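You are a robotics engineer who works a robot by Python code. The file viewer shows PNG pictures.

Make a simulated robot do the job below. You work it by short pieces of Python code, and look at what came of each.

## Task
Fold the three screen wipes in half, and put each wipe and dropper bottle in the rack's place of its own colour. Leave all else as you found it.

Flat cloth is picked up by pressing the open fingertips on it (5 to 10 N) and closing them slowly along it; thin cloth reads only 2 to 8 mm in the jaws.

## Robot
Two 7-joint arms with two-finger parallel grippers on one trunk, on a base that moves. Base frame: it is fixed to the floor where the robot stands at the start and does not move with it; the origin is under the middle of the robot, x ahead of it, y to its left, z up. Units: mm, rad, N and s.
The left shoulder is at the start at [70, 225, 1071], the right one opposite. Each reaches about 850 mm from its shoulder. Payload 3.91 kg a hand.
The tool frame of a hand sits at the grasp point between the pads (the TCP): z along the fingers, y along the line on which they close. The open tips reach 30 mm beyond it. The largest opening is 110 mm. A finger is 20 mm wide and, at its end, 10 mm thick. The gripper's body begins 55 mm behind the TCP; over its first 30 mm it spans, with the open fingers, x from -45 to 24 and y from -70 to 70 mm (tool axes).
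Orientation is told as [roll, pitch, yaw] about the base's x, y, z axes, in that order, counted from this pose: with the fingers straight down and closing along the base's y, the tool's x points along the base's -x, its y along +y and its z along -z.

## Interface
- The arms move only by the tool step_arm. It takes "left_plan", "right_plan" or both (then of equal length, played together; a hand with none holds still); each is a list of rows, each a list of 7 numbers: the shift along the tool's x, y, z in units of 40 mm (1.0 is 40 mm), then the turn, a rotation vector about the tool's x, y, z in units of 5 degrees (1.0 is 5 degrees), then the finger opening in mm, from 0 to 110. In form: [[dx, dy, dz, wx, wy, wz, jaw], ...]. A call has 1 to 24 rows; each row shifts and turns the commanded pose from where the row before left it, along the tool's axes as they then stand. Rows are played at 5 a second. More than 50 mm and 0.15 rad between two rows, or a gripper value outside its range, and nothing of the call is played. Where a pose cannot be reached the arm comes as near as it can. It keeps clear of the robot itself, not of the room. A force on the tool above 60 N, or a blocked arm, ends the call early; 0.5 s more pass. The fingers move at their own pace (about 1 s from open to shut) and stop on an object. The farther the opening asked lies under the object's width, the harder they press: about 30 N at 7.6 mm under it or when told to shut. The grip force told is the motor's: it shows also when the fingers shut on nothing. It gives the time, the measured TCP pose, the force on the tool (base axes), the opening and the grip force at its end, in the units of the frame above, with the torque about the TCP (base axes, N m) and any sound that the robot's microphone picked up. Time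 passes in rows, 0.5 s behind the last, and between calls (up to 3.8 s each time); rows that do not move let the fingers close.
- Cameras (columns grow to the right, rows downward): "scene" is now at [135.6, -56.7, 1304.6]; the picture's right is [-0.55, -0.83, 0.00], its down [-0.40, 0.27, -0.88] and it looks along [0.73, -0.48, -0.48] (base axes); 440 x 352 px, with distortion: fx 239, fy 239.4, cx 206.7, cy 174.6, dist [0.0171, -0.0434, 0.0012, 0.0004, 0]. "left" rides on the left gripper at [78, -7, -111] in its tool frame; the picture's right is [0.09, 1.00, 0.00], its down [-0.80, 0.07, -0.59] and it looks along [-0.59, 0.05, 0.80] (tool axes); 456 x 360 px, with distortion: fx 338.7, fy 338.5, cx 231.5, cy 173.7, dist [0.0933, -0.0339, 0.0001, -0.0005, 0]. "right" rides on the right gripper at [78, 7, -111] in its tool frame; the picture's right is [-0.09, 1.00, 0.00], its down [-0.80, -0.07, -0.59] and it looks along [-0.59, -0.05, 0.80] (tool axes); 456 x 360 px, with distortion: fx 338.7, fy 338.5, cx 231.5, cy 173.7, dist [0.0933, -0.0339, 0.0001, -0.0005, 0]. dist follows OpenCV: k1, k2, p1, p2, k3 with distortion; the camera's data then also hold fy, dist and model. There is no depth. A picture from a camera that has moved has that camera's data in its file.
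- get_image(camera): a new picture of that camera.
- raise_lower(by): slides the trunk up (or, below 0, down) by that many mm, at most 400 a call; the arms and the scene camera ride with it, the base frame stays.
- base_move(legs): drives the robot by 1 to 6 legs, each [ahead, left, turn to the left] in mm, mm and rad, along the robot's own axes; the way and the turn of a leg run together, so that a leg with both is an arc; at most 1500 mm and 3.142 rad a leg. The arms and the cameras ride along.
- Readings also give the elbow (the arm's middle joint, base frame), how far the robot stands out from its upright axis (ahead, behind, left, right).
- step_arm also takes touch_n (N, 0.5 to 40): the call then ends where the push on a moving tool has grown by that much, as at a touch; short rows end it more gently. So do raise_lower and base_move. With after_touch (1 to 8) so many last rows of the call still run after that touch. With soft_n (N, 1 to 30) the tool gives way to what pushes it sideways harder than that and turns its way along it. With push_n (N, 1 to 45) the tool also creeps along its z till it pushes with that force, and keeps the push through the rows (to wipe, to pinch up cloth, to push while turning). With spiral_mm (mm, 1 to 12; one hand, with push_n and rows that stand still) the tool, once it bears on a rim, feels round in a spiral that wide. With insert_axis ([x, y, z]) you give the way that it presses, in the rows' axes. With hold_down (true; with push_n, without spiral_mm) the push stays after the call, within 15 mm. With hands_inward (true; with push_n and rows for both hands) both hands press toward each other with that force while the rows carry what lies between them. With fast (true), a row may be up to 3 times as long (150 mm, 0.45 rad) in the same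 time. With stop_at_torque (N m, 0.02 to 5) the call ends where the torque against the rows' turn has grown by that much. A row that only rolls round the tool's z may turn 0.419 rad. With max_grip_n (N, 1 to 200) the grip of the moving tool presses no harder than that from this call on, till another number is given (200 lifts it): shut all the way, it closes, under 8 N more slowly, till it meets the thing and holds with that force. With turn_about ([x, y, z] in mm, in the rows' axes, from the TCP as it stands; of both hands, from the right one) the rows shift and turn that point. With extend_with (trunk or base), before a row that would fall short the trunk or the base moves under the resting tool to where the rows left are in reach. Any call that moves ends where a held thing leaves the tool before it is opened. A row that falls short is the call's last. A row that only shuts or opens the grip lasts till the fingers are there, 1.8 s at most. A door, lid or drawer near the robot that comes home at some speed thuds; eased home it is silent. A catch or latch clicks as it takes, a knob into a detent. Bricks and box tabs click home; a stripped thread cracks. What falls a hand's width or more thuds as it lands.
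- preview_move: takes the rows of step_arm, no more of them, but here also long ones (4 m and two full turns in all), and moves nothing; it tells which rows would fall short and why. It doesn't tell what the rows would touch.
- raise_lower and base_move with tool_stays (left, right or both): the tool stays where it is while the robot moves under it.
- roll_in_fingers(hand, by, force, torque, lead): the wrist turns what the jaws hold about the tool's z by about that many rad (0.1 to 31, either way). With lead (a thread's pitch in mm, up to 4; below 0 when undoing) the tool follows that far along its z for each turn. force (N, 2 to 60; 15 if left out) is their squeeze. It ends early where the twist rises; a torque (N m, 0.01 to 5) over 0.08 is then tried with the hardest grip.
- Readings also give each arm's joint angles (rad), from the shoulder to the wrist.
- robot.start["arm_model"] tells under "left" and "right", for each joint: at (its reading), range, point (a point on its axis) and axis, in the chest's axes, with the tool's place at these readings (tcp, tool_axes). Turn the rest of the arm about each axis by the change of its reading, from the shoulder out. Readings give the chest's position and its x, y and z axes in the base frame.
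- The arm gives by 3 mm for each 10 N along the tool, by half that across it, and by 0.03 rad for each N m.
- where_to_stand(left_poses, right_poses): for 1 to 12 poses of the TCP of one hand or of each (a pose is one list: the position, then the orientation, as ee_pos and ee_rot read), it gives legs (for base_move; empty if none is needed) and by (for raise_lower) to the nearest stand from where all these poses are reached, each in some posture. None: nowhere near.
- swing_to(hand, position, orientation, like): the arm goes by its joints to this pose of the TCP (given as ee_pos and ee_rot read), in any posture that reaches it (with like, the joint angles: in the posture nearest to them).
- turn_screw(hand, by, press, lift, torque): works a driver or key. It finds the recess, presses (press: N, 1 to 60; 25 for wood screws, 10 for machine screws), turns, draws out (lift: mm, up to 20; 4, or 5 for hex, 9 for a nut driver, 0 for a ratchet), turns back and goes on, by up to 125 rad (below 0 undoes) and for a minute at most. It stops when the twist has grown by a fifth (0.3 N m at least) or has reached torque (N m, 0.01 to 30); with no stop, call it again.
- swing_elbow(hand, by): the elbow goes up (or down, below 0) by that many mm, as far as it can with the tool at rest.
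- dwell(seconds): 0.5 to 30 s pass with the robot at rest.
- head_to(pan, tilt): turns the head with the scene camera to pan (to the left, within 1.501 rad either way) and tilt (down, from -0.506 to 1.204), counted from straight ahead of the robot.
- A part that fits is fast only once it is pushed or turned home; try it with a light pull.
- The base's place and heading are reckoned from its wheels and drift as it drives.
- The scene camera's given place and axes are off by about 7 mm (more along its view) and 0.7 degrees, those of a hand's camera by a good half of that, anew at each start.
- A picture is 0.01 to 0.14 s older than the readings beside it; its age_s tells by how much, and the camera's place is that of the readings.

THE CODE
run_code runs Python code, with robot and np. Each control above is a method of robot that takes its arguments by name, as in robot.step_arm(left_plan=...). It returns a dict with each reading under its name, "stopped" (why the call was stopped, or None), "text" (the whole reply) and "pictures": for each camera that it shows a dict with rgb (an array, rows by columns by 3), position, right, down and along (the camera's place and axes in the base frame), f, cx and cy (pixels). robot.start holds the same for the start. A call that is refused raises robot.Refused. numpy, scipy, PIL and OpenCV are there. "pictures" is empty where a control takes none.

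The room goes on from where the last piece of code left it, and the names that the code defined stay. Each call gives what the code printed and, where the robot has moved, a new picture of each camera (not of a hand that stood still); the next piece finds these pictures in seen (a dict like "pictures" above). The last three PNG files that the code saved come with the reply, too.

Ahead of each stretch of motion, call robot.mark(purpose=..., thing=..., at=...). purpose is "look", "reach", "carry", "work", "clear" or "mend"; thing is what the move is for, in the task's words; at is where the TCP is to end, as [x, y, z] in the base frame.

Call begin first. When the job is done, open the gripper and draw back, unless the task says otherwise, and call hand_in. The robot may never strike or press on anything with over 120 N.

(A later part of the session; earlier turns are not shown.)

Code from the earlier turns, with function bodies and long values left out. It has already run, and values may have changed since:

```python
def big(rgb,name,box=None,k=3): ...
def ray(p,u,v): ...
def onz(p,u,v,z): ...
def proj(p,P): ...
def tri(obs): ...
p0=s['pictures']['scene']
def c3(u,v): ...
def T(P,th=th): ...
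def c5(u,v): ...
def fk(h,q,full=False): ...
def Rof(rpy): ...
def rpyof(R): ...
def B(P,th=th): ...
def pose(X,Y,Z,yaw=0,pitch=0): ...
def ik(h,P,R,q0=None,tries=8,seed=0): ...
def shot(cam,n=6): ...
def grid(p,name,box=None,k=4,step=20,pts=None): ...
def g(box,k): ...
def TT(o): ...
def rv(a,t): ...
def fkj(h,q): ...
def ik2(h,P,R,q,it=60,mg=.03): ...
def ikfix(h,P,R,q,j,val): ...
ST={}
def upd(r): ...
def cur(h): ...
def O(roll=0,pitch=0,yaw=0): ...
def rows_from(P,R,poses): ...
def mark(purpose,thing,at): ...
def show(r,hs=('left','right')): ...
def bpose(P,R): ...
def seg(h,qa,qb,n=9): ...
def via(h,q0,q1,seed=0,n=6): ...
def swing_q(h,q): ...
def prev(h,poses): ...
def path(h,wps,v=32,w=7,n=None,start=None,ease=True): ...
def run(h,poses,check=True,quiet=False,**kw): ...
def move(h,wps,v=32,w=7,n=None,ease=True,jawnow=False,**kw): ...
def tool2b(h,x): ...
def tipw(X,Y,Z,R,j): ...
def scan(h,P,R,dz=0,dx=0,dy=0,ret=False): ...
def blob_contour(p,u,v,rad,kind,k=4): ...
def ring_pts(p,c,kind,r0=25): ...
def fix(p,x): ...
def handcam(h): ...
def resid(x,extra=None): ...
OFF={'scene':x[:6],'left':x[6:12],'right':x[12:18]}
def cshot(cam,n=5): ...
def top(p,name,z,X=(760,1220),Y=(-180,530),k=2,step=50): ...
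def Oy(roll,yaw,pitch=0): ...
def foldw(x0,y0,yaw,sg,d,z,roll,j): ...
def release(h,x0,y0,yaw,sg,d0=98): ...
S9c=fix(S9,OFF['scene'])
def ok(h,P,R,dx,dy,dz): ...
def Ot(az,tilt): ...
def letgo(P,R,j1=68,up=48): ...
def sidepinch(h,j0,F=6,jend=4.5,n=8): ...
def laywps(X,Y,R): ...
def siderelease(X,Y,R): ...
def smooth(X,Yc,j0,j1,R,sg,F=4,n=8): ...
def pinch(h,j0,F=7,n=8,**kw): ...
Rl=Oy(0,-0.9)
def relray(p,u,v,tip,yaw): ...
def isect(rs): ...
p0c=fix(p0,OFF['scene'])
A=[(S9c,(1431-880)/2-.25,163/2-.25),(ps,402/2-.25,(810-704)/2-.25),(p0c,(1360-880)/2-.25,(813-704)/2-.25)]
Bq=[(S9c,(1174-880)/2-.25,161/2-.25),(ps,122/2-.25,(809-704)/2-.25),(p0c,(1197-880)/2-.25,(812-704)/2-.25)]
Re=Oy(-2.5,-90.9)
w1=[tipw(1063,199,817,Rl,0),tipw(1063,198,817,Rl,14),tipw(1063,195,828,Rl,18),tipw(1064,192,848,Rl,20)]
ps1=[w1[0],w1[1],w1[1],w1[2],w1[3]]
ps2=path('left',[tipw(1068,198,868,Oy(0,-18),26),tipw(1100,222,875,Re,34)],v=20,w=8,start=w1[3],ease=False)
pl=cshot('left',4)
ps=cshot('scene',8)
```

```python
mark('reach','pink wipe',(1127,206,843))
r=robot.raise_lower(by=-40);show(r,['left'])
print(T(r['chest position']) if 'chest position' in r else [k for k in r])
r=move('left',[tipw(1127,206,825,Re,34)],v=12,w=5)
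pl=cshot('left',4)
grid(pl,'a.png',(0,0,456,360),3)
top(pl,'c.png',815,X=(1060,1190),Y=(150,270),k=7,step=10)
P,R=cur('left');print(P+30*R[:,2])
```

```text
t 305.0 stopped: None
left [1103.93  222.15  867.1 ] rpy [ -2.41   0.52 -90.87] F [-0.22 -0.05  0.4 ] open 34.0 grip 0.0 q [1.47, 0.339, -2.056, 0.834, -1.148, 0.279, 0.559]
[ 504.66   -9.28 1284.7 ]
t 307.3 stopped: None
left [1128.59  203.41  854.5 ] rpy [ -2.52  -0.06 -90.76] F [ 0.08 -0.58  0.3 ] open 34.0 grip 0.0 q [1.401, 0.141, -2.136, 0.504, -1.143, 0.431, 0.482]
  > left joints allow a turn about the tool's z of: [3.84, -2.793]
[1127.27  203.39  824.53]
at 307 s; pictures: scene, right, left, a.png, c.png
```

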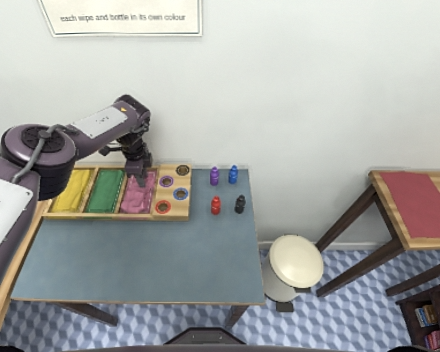

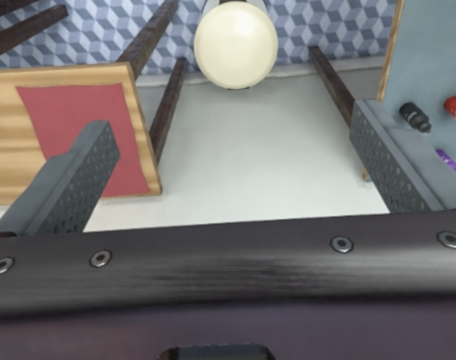

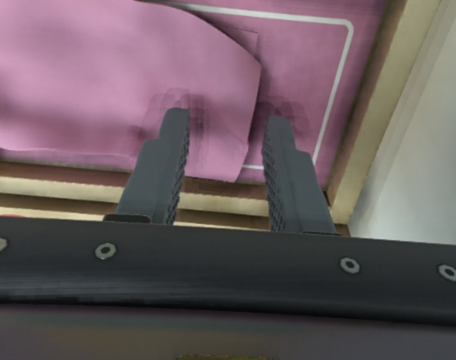

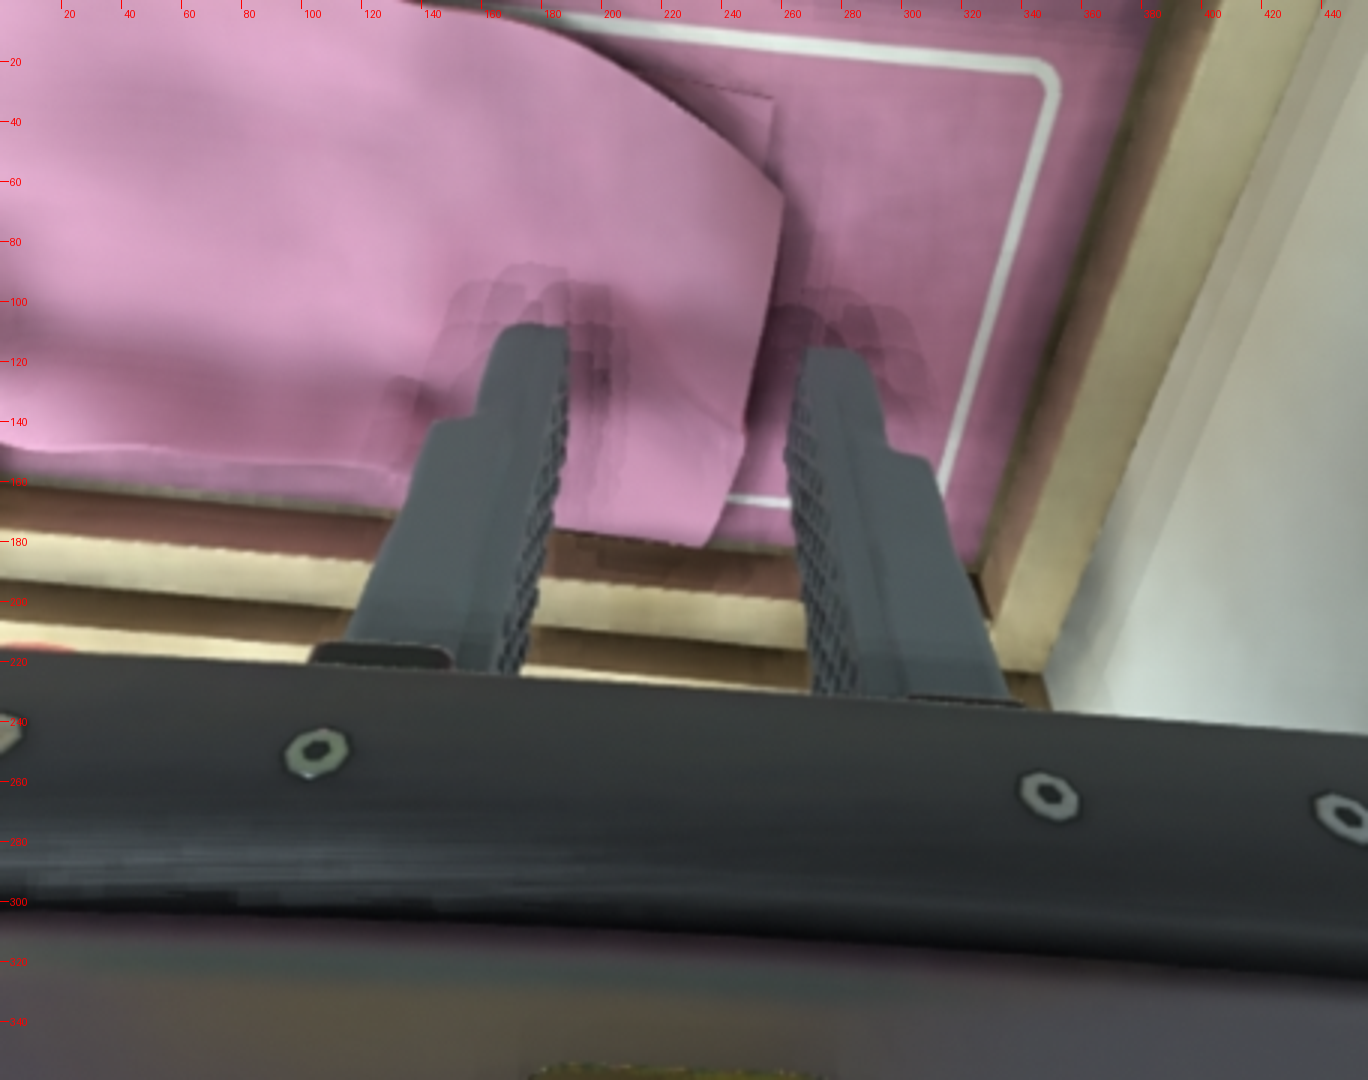

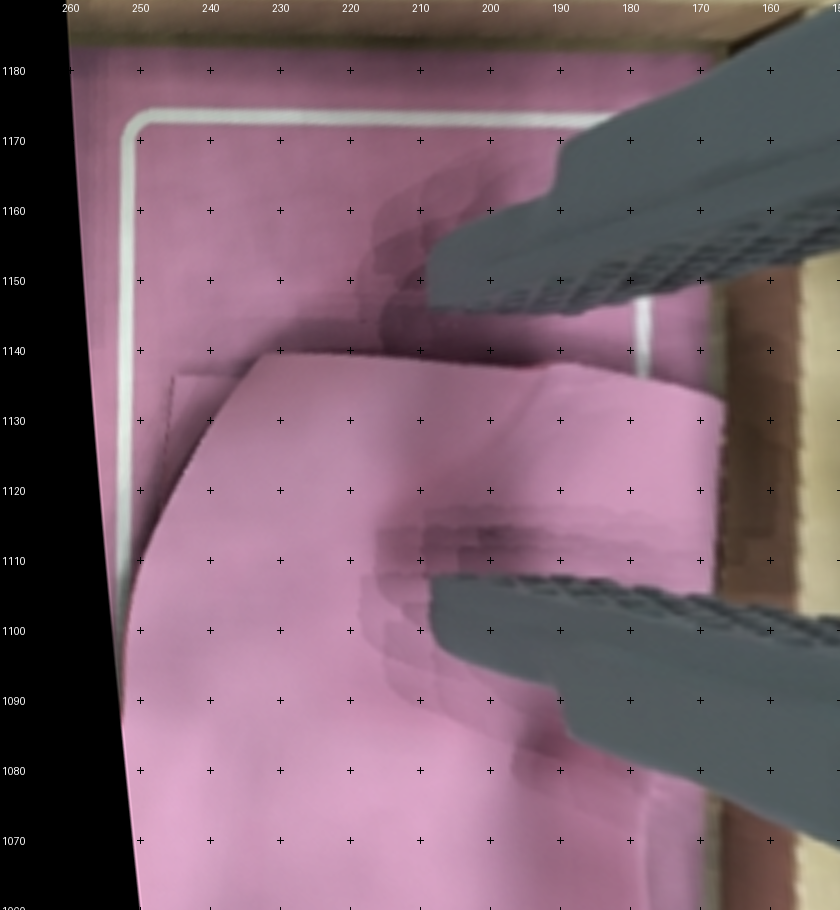

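```python
def sidepinch2(j0,F=6,jend=4.5,n=8):
    js=list(np.linspace(j0,jend,n+1))[1:];dy=-(j0-jend)/2/n
    rows=[[0,0,0,0,0,0,float(j0)]]*2+[[0,0,0,0,0,0,float(js[0])]]+[[0,dy/40,0,0,0,0,float(j)] for j in js[1:]]+[[0,dy/40,0,0,0,0,0.]]+[[0,0,0,0,0,0,0.]]*2
    r=robot.step_arm(left_plan=rows,push_n=F);ST['left_jaw']=0;show(r,['left']);return r
r=move('left',[tipw(1126.5,203,811,Re,34)],v=6,ease=False,touch_n=3)
r=sidepinch2(34)
pl=cshot('left',4)
grid(pl,'a.png',(0,0,456,360),3)
```

```text
t 308.6 stopped: stopped in row 3 (left hand): the force on the tool changed by as much as was asked; the commanded pose now lies on the row's line, as far along as the tool got
left [1126.61  204.25  843.1 ] rpy [ -2.64   0.   -90.7 ] F [-0.84 -0.55  0.3 ] open 34.0 grip 0.1 q [1.374, 0.12, -2.152, 0.464, -1.127, 0.447, 0.478]
  > left joints allow a turn about the tool's z of: [3.84, -2.618]
  > stopped in row 3 (left hand): the force on the tool changed by as much as was asked; the commanded pose now lies on the row's line, as far along as the tool got
t 311.4 stopped: None
left [1113.42  205.25  843.8 ] rpy [ -2.35  -0.06 -90.7 ] F [1.79 0.17 5.9 ] open 3.0 grip 14.6 q [1.398, 0.218, -2.072, 0.641, -1.129, 0.33, 0.518]
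  > left joints allow a turn about the tool's z of: [3.84, -2.967]
at 311 s; pictures: scene, left, a.png
```

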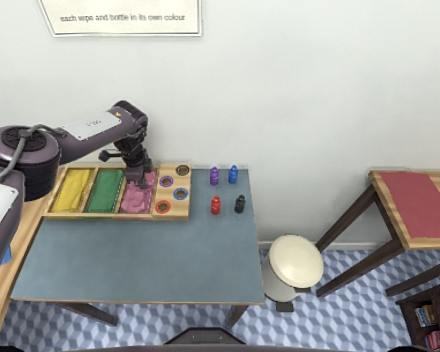

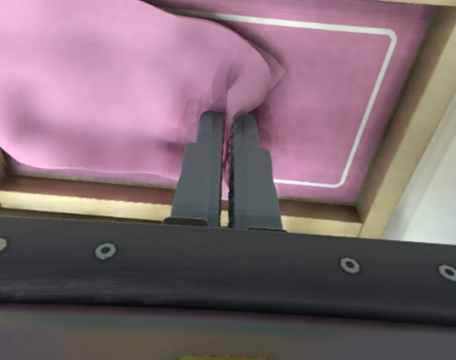

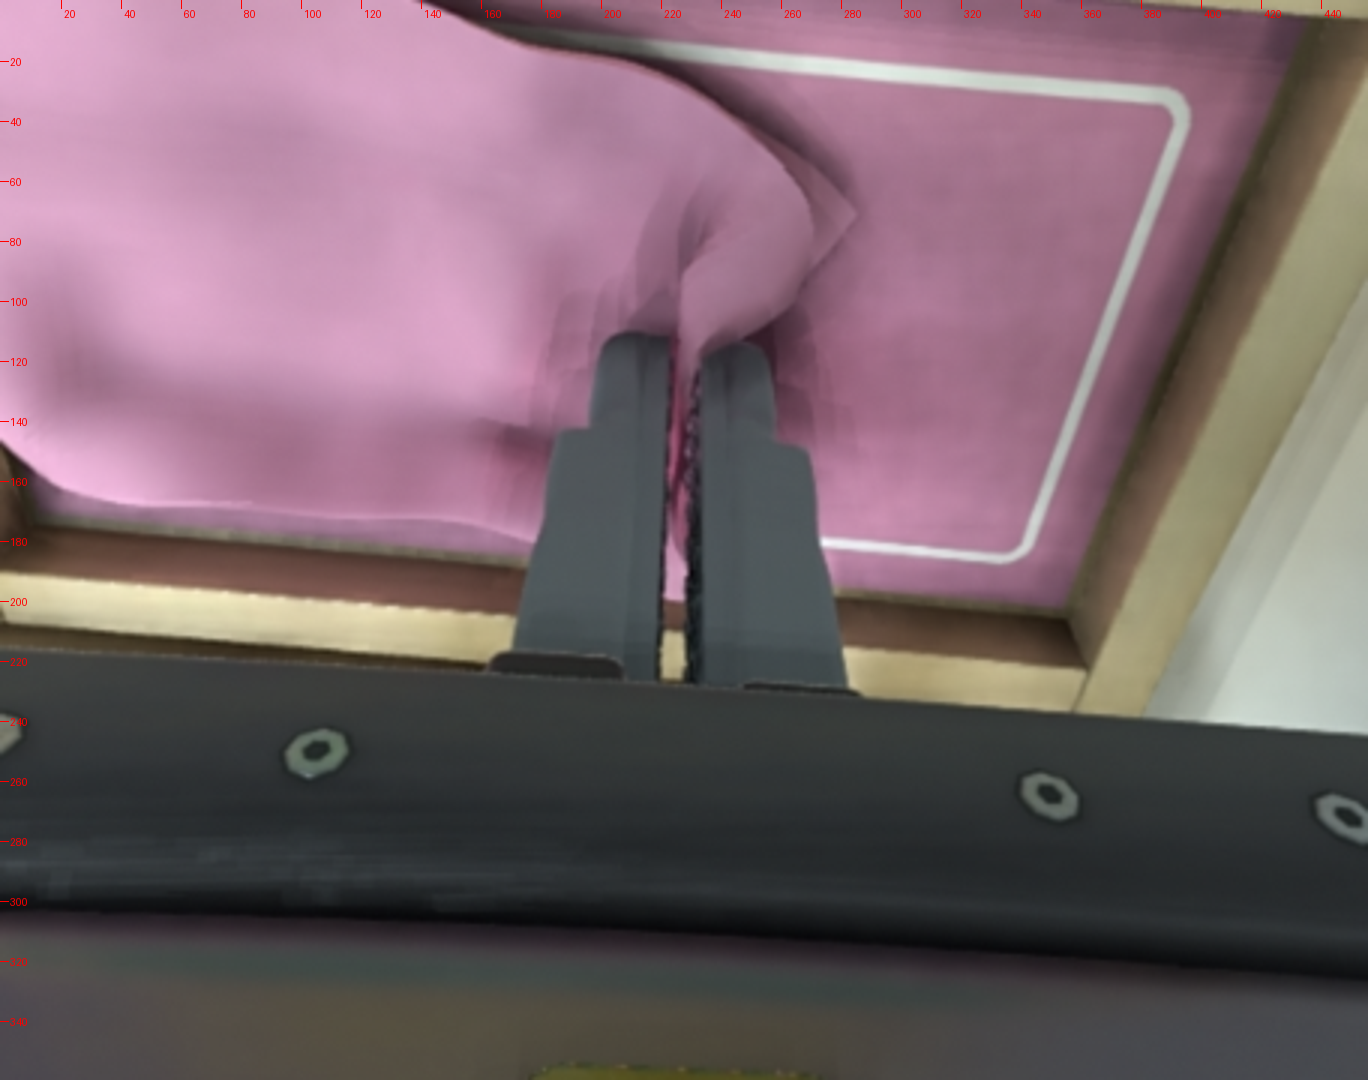

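```python
Rh=Oy(10,-90.9)
mark('carry','pink wipe',(1110,212,1003))
r=move('left',[tipw(1108,206,840,Re,0),tipw(1100,209,900,Oy(3,-90.9),0),tipw(1115,212,975,Rh,0)],v=18,w=5)
pl=cshot('left',4);ps=cshot('scene',8)
grid(pl,'a.png',(0,0,456,360),3)
grid(ps,'b.png',(80,115,180,225),10)
```

```text
t 314.8 stopped: None
left [1109.31  211.57 1000.7 ] rpy [  9.74   0.23 -91.21] F [-0.14  0.01 -0.1 ] open 3.0 grip 14.3 q [1.726, 0.597, -1.904, 1.318, -1.234, 0.072, 0.714]
  > left joints allow a turn about the tool's z of: [4.014, -2.443]
at 315 s; pictures: scene, left, a.png, b.png
```

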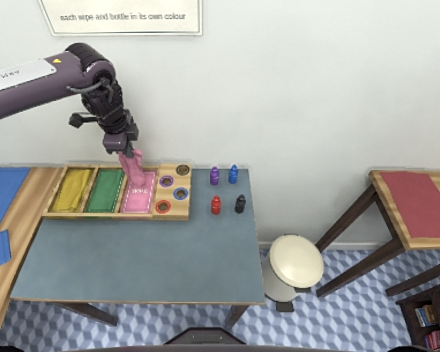

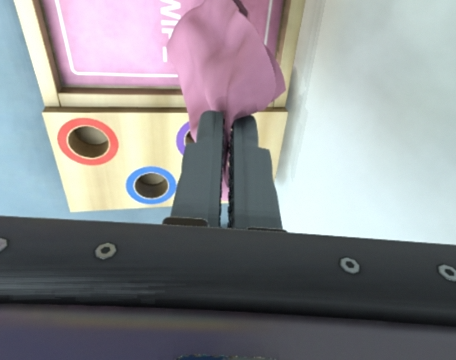

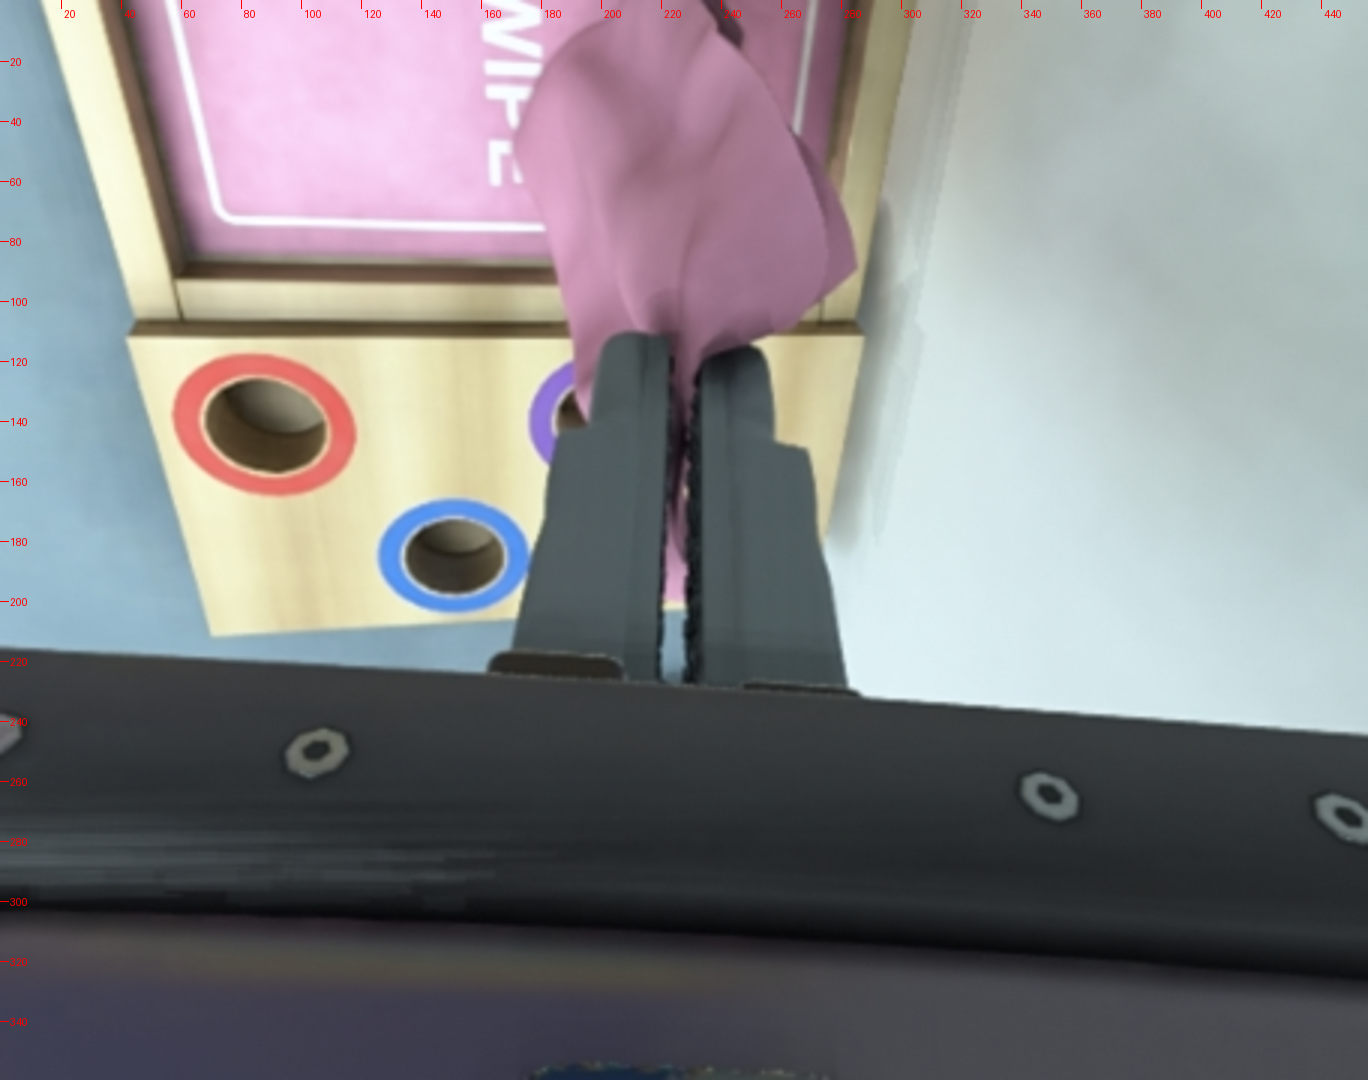

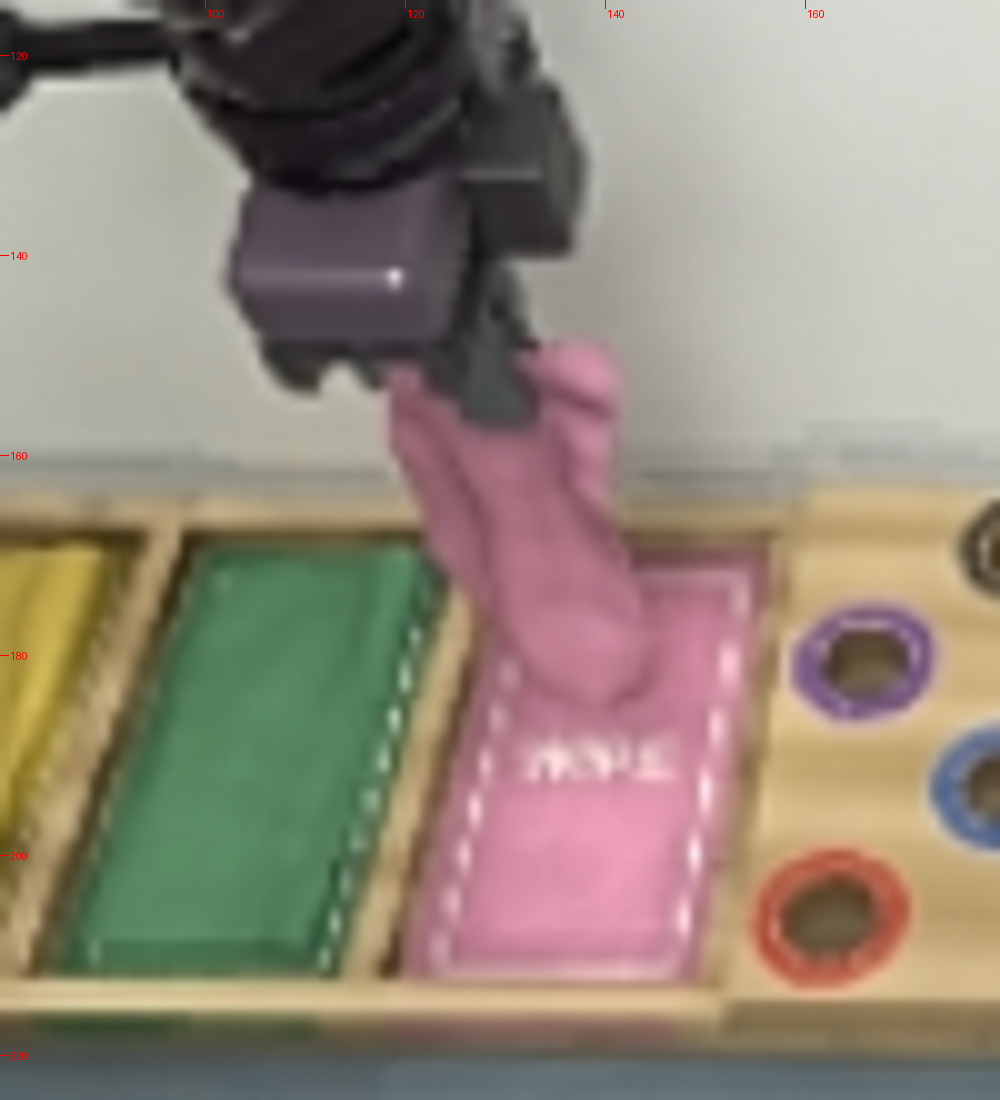

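```python
Ra=Oy(15,-90);Rb=Oy(22,-90)
wps=[tipw(1000,220,968,Ra,0),tipw(962,222,940,Ra,0),tipw(952,222,910,Ra,0),tipw(930,222,891,Rb,0),tipw(895,222,860,Rb,0),tipw(862,222,829,Rb,0),tipw(838,222,810,Rb,0)]
pp=path('left',wps,v=22,w=5)
prev('left',[pp[k] for k in np.linspace(0,len(pp)-1,min(24,len(pp))).round().astype(int)])
mark('mend','pink wipe',wps[-1][0])
r=move('left',wps[:3],v=22,w=5)
pl=cshot('left',4);ps=cshot('scene',8)
grid(pl,'a.png',(0,0,456,360),3)
grid(ps,'b.png',(70,160,170,270),10)
```

```text
every row is in reach
t 318.5 stopped: None
left [944.77 222.08 936.4 ] rpy [ 14.95  -0.4  -89.73] F [1.04 1.1  0.  ] open 3.0 grip 15.1 q [1.611, 1.026, -1.948, 2.056, -1.1, -0.354, 0.972]
  > left joints allow a turn about the tool's z of: [4.014, -2.094]
at 318 s; pictures: scene, left, a.png, b.png
```

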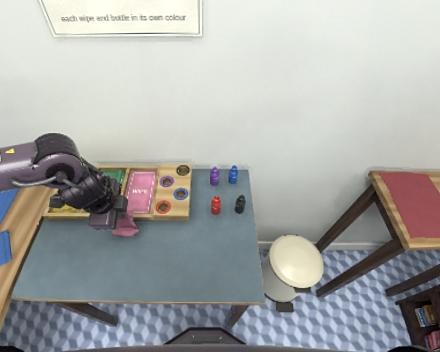

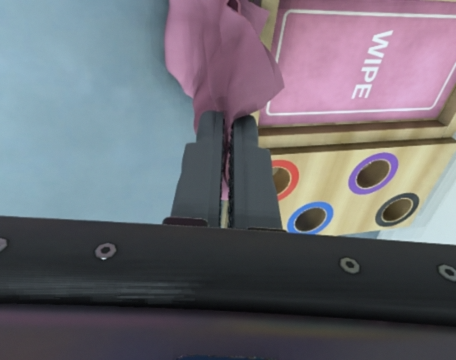

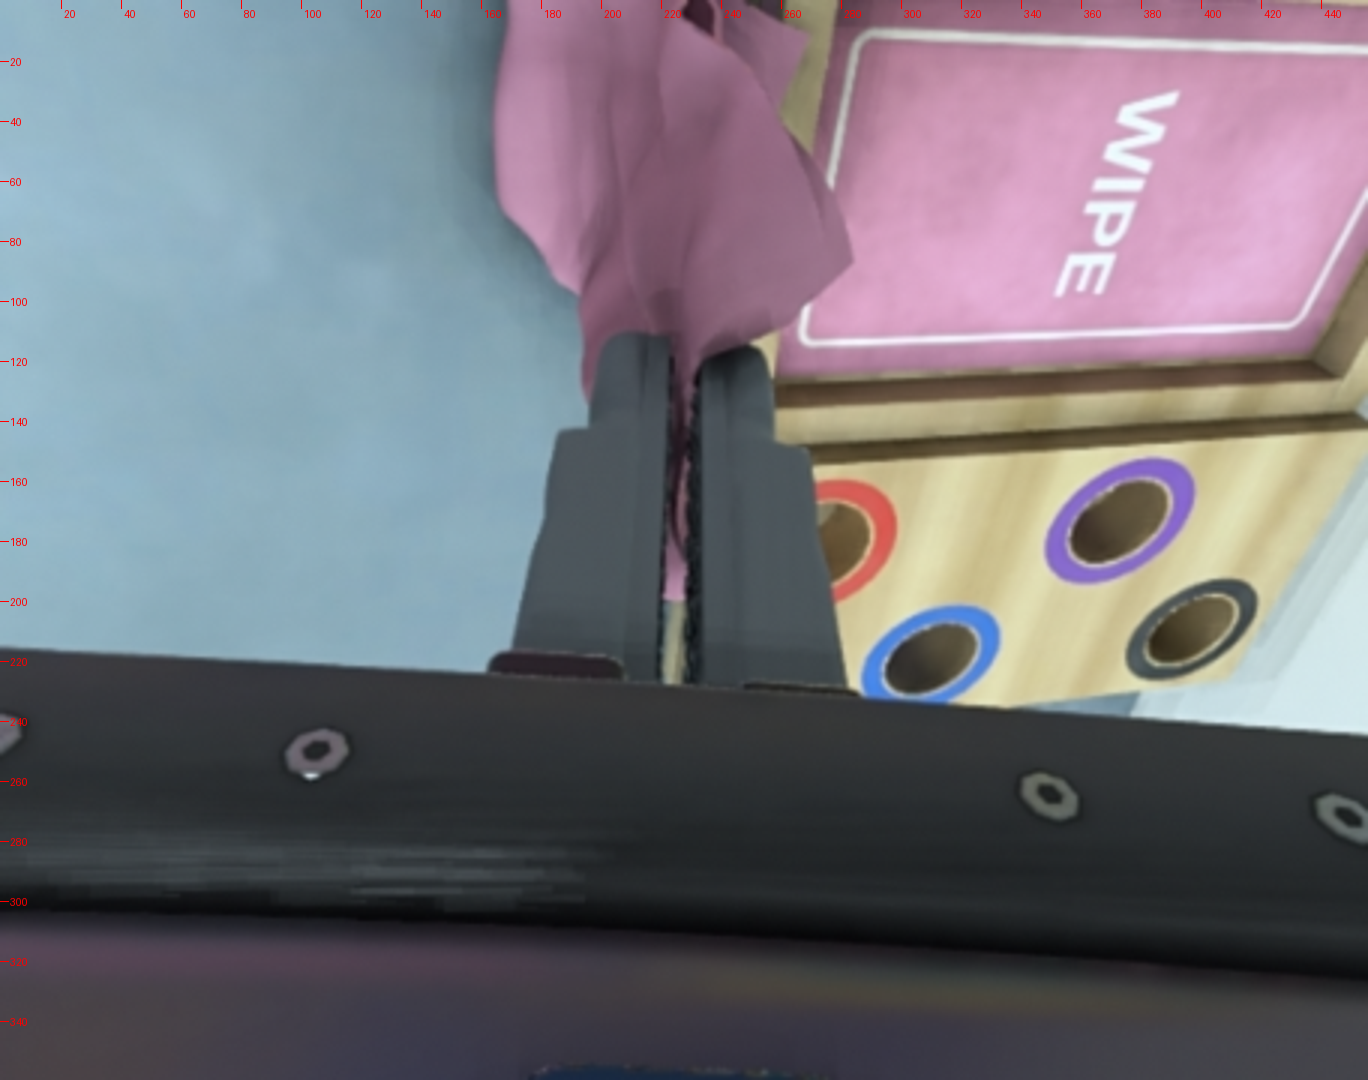

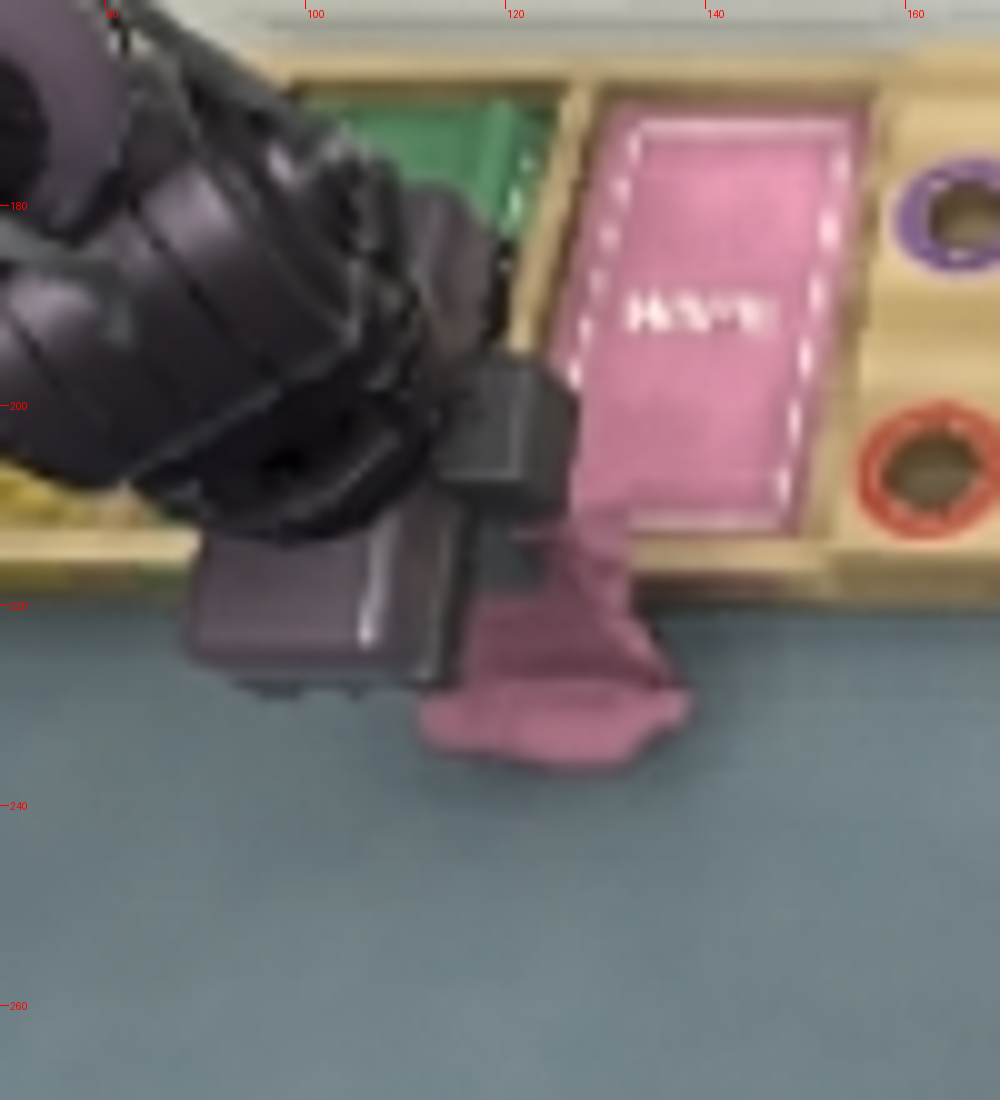

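```python
r=move('left',[tipw(920,222,897,Rb,0),tipw(884,222,868,Rb,0),tipw(852,222,836,Rb,0),tipw(832,222,817,Rb,0)],v=13,w=5)
pl=cshot('left',4);ps=cshot('scene',8)
grid(pl,'a.png',(0,0,456,360),3)
grid(ps,'b.png',(70,190,170,300),10)
top(pl,'c.png',803,X=(780,1000),Y=(140,300),k=5,step=20)
```

```text
t 322.8 stopped: None
left [820.17 223.58 847.  ] rpy [ 21.94   0.11 -90.18] F [-0.62 -0.5  -0.3 ] open 3.0 grip 14.5 q [1.283, 1.227, -2.176, 2.276, -0.496, -0.866, 0.592]
  > left joints allow a turn about the tool's z of: [3.665, -2.443]
at 323 s; pictures: scene, left, a.png, b.png, c.png
```

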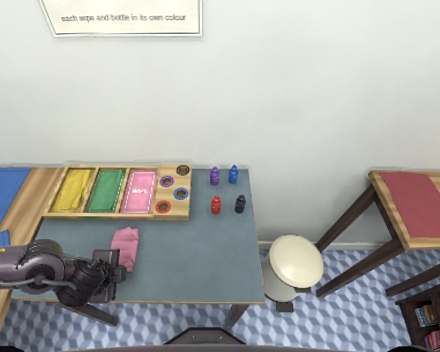

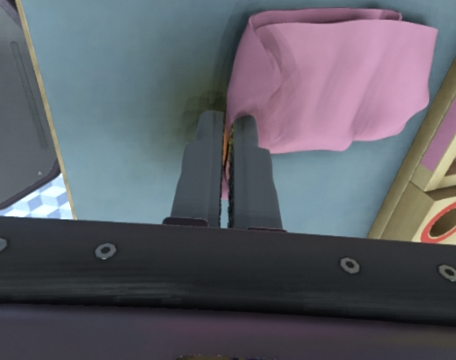

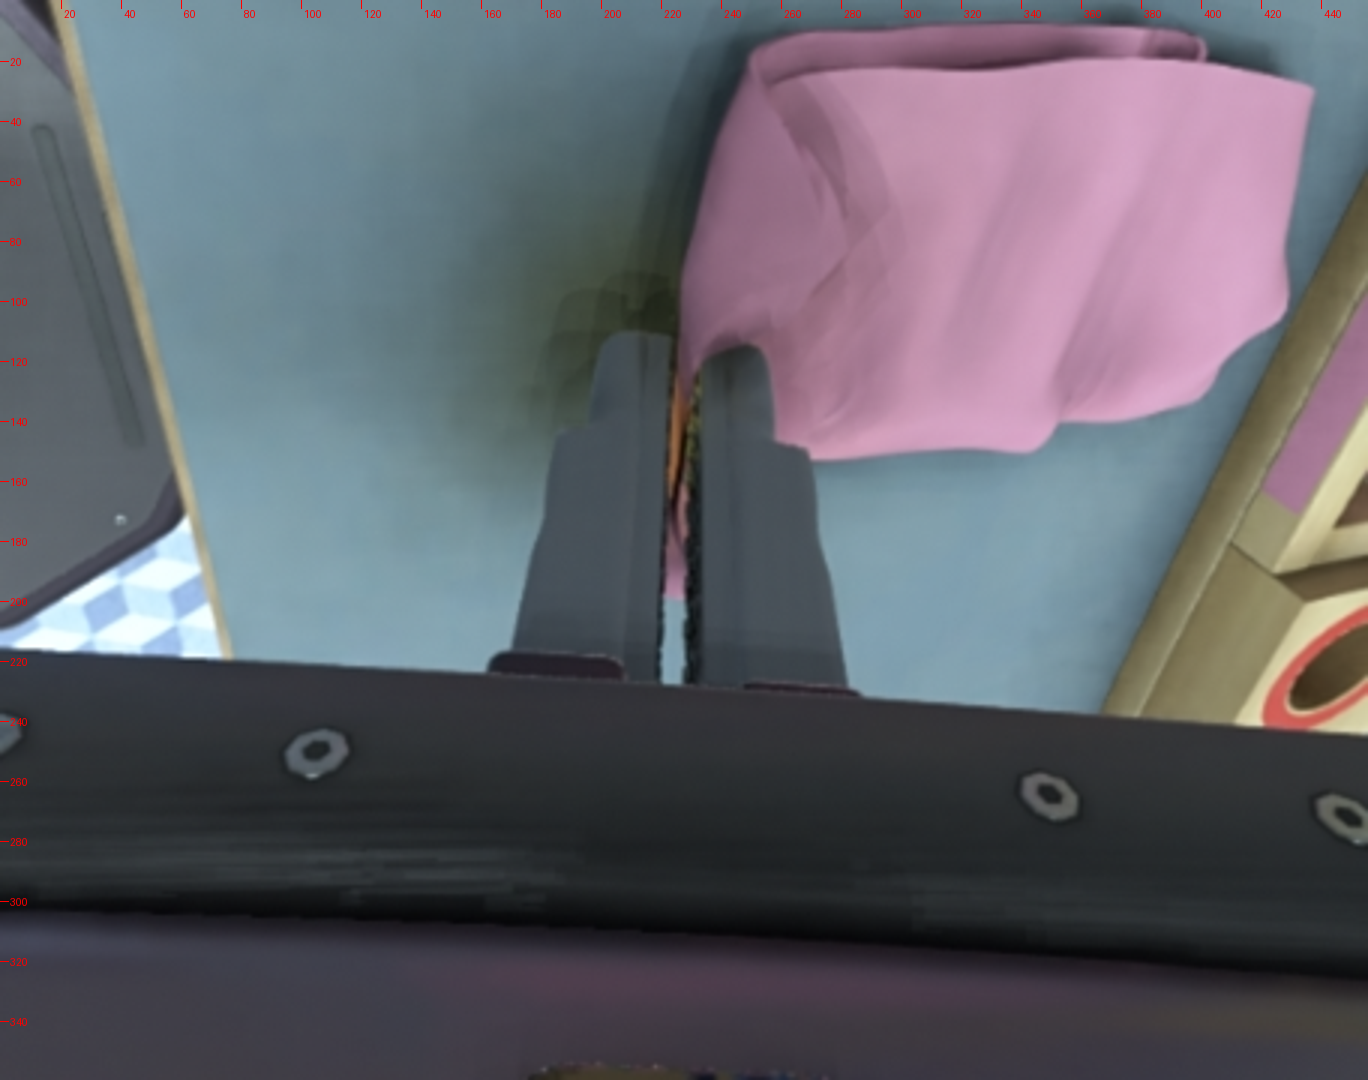

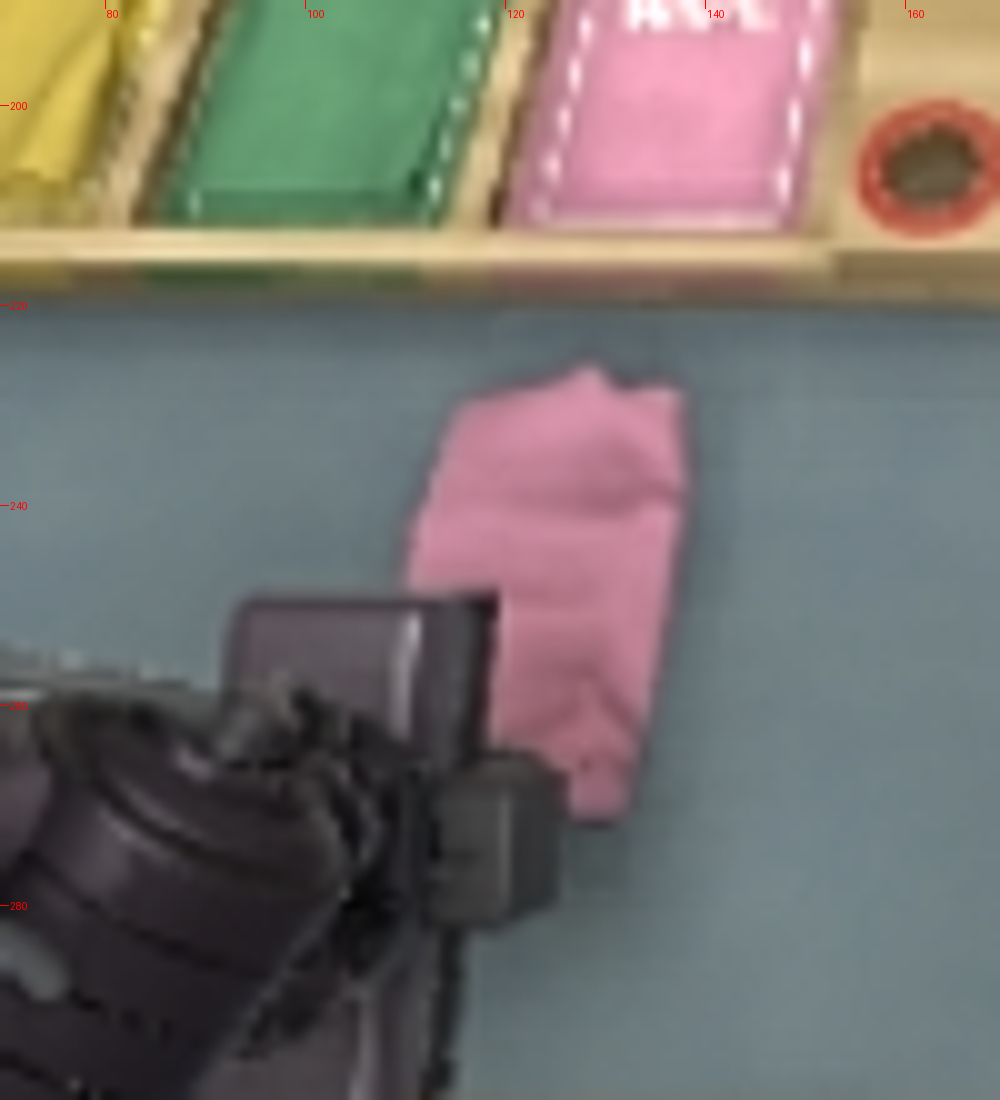

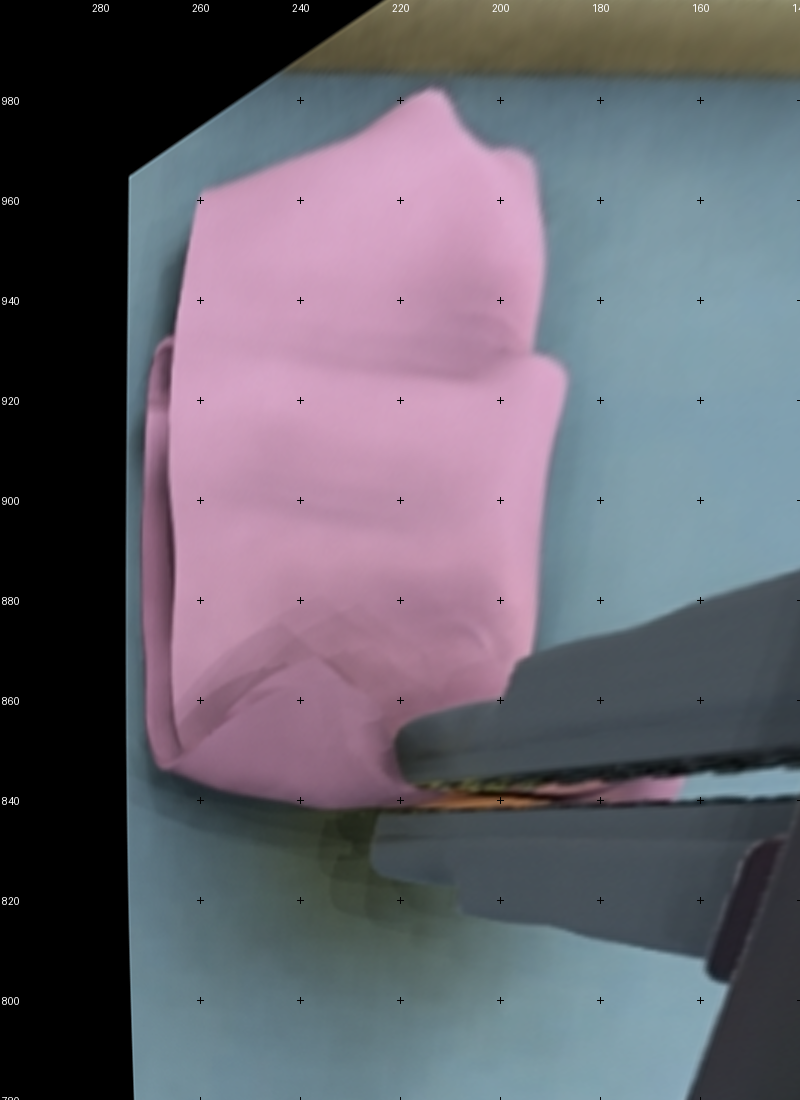

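```python
mark('clear','pink wipe',(850,235,900))
ps1=[tipw(832,223,813,Rb,0),tipw(832,223,812,Rb,10),tipw(830,223,812,Rb,18),tipw(824,223,814,Rb,20),tipw(816,223,819,Rb,20),tipw(808,223,828,Rb,20),tipw(803,223,842,Rb,20)]
ps2=path('left',[tipw(815,228,862,Oy(12,-90),16),tipw(870,236,868,Oy(0,-90),12)],v=22,w=7,start=ps1[-1],ease=False)
r=run('left',ps1+ps2)
pl=cshot('left',4);ps=cshot('scene',8)
grid(pl,'a.png',(0,0,456,360),3)
grid(ps,'b.png',(70,190,170,300),10)
top(pl,'c.png',803,X=(780,1000),Y=(140,300),k=5,step=20)
```

```text
t 326.8 stopped: None
left [870.12 234.44 900.4 ] rpy [  0.17   0.   -90.13] F [0.71 0.71 0.7 ] open 12.1 grip 0.0 q [1.475, 1.059, -1.904, 2.066, -1.215, -0.239, 0.97]
  > left joints allow a turn about the tool's z of: [4.014, -2.094]
at 327 s; pictures: scene, left, a.png, b.png, c.png
```

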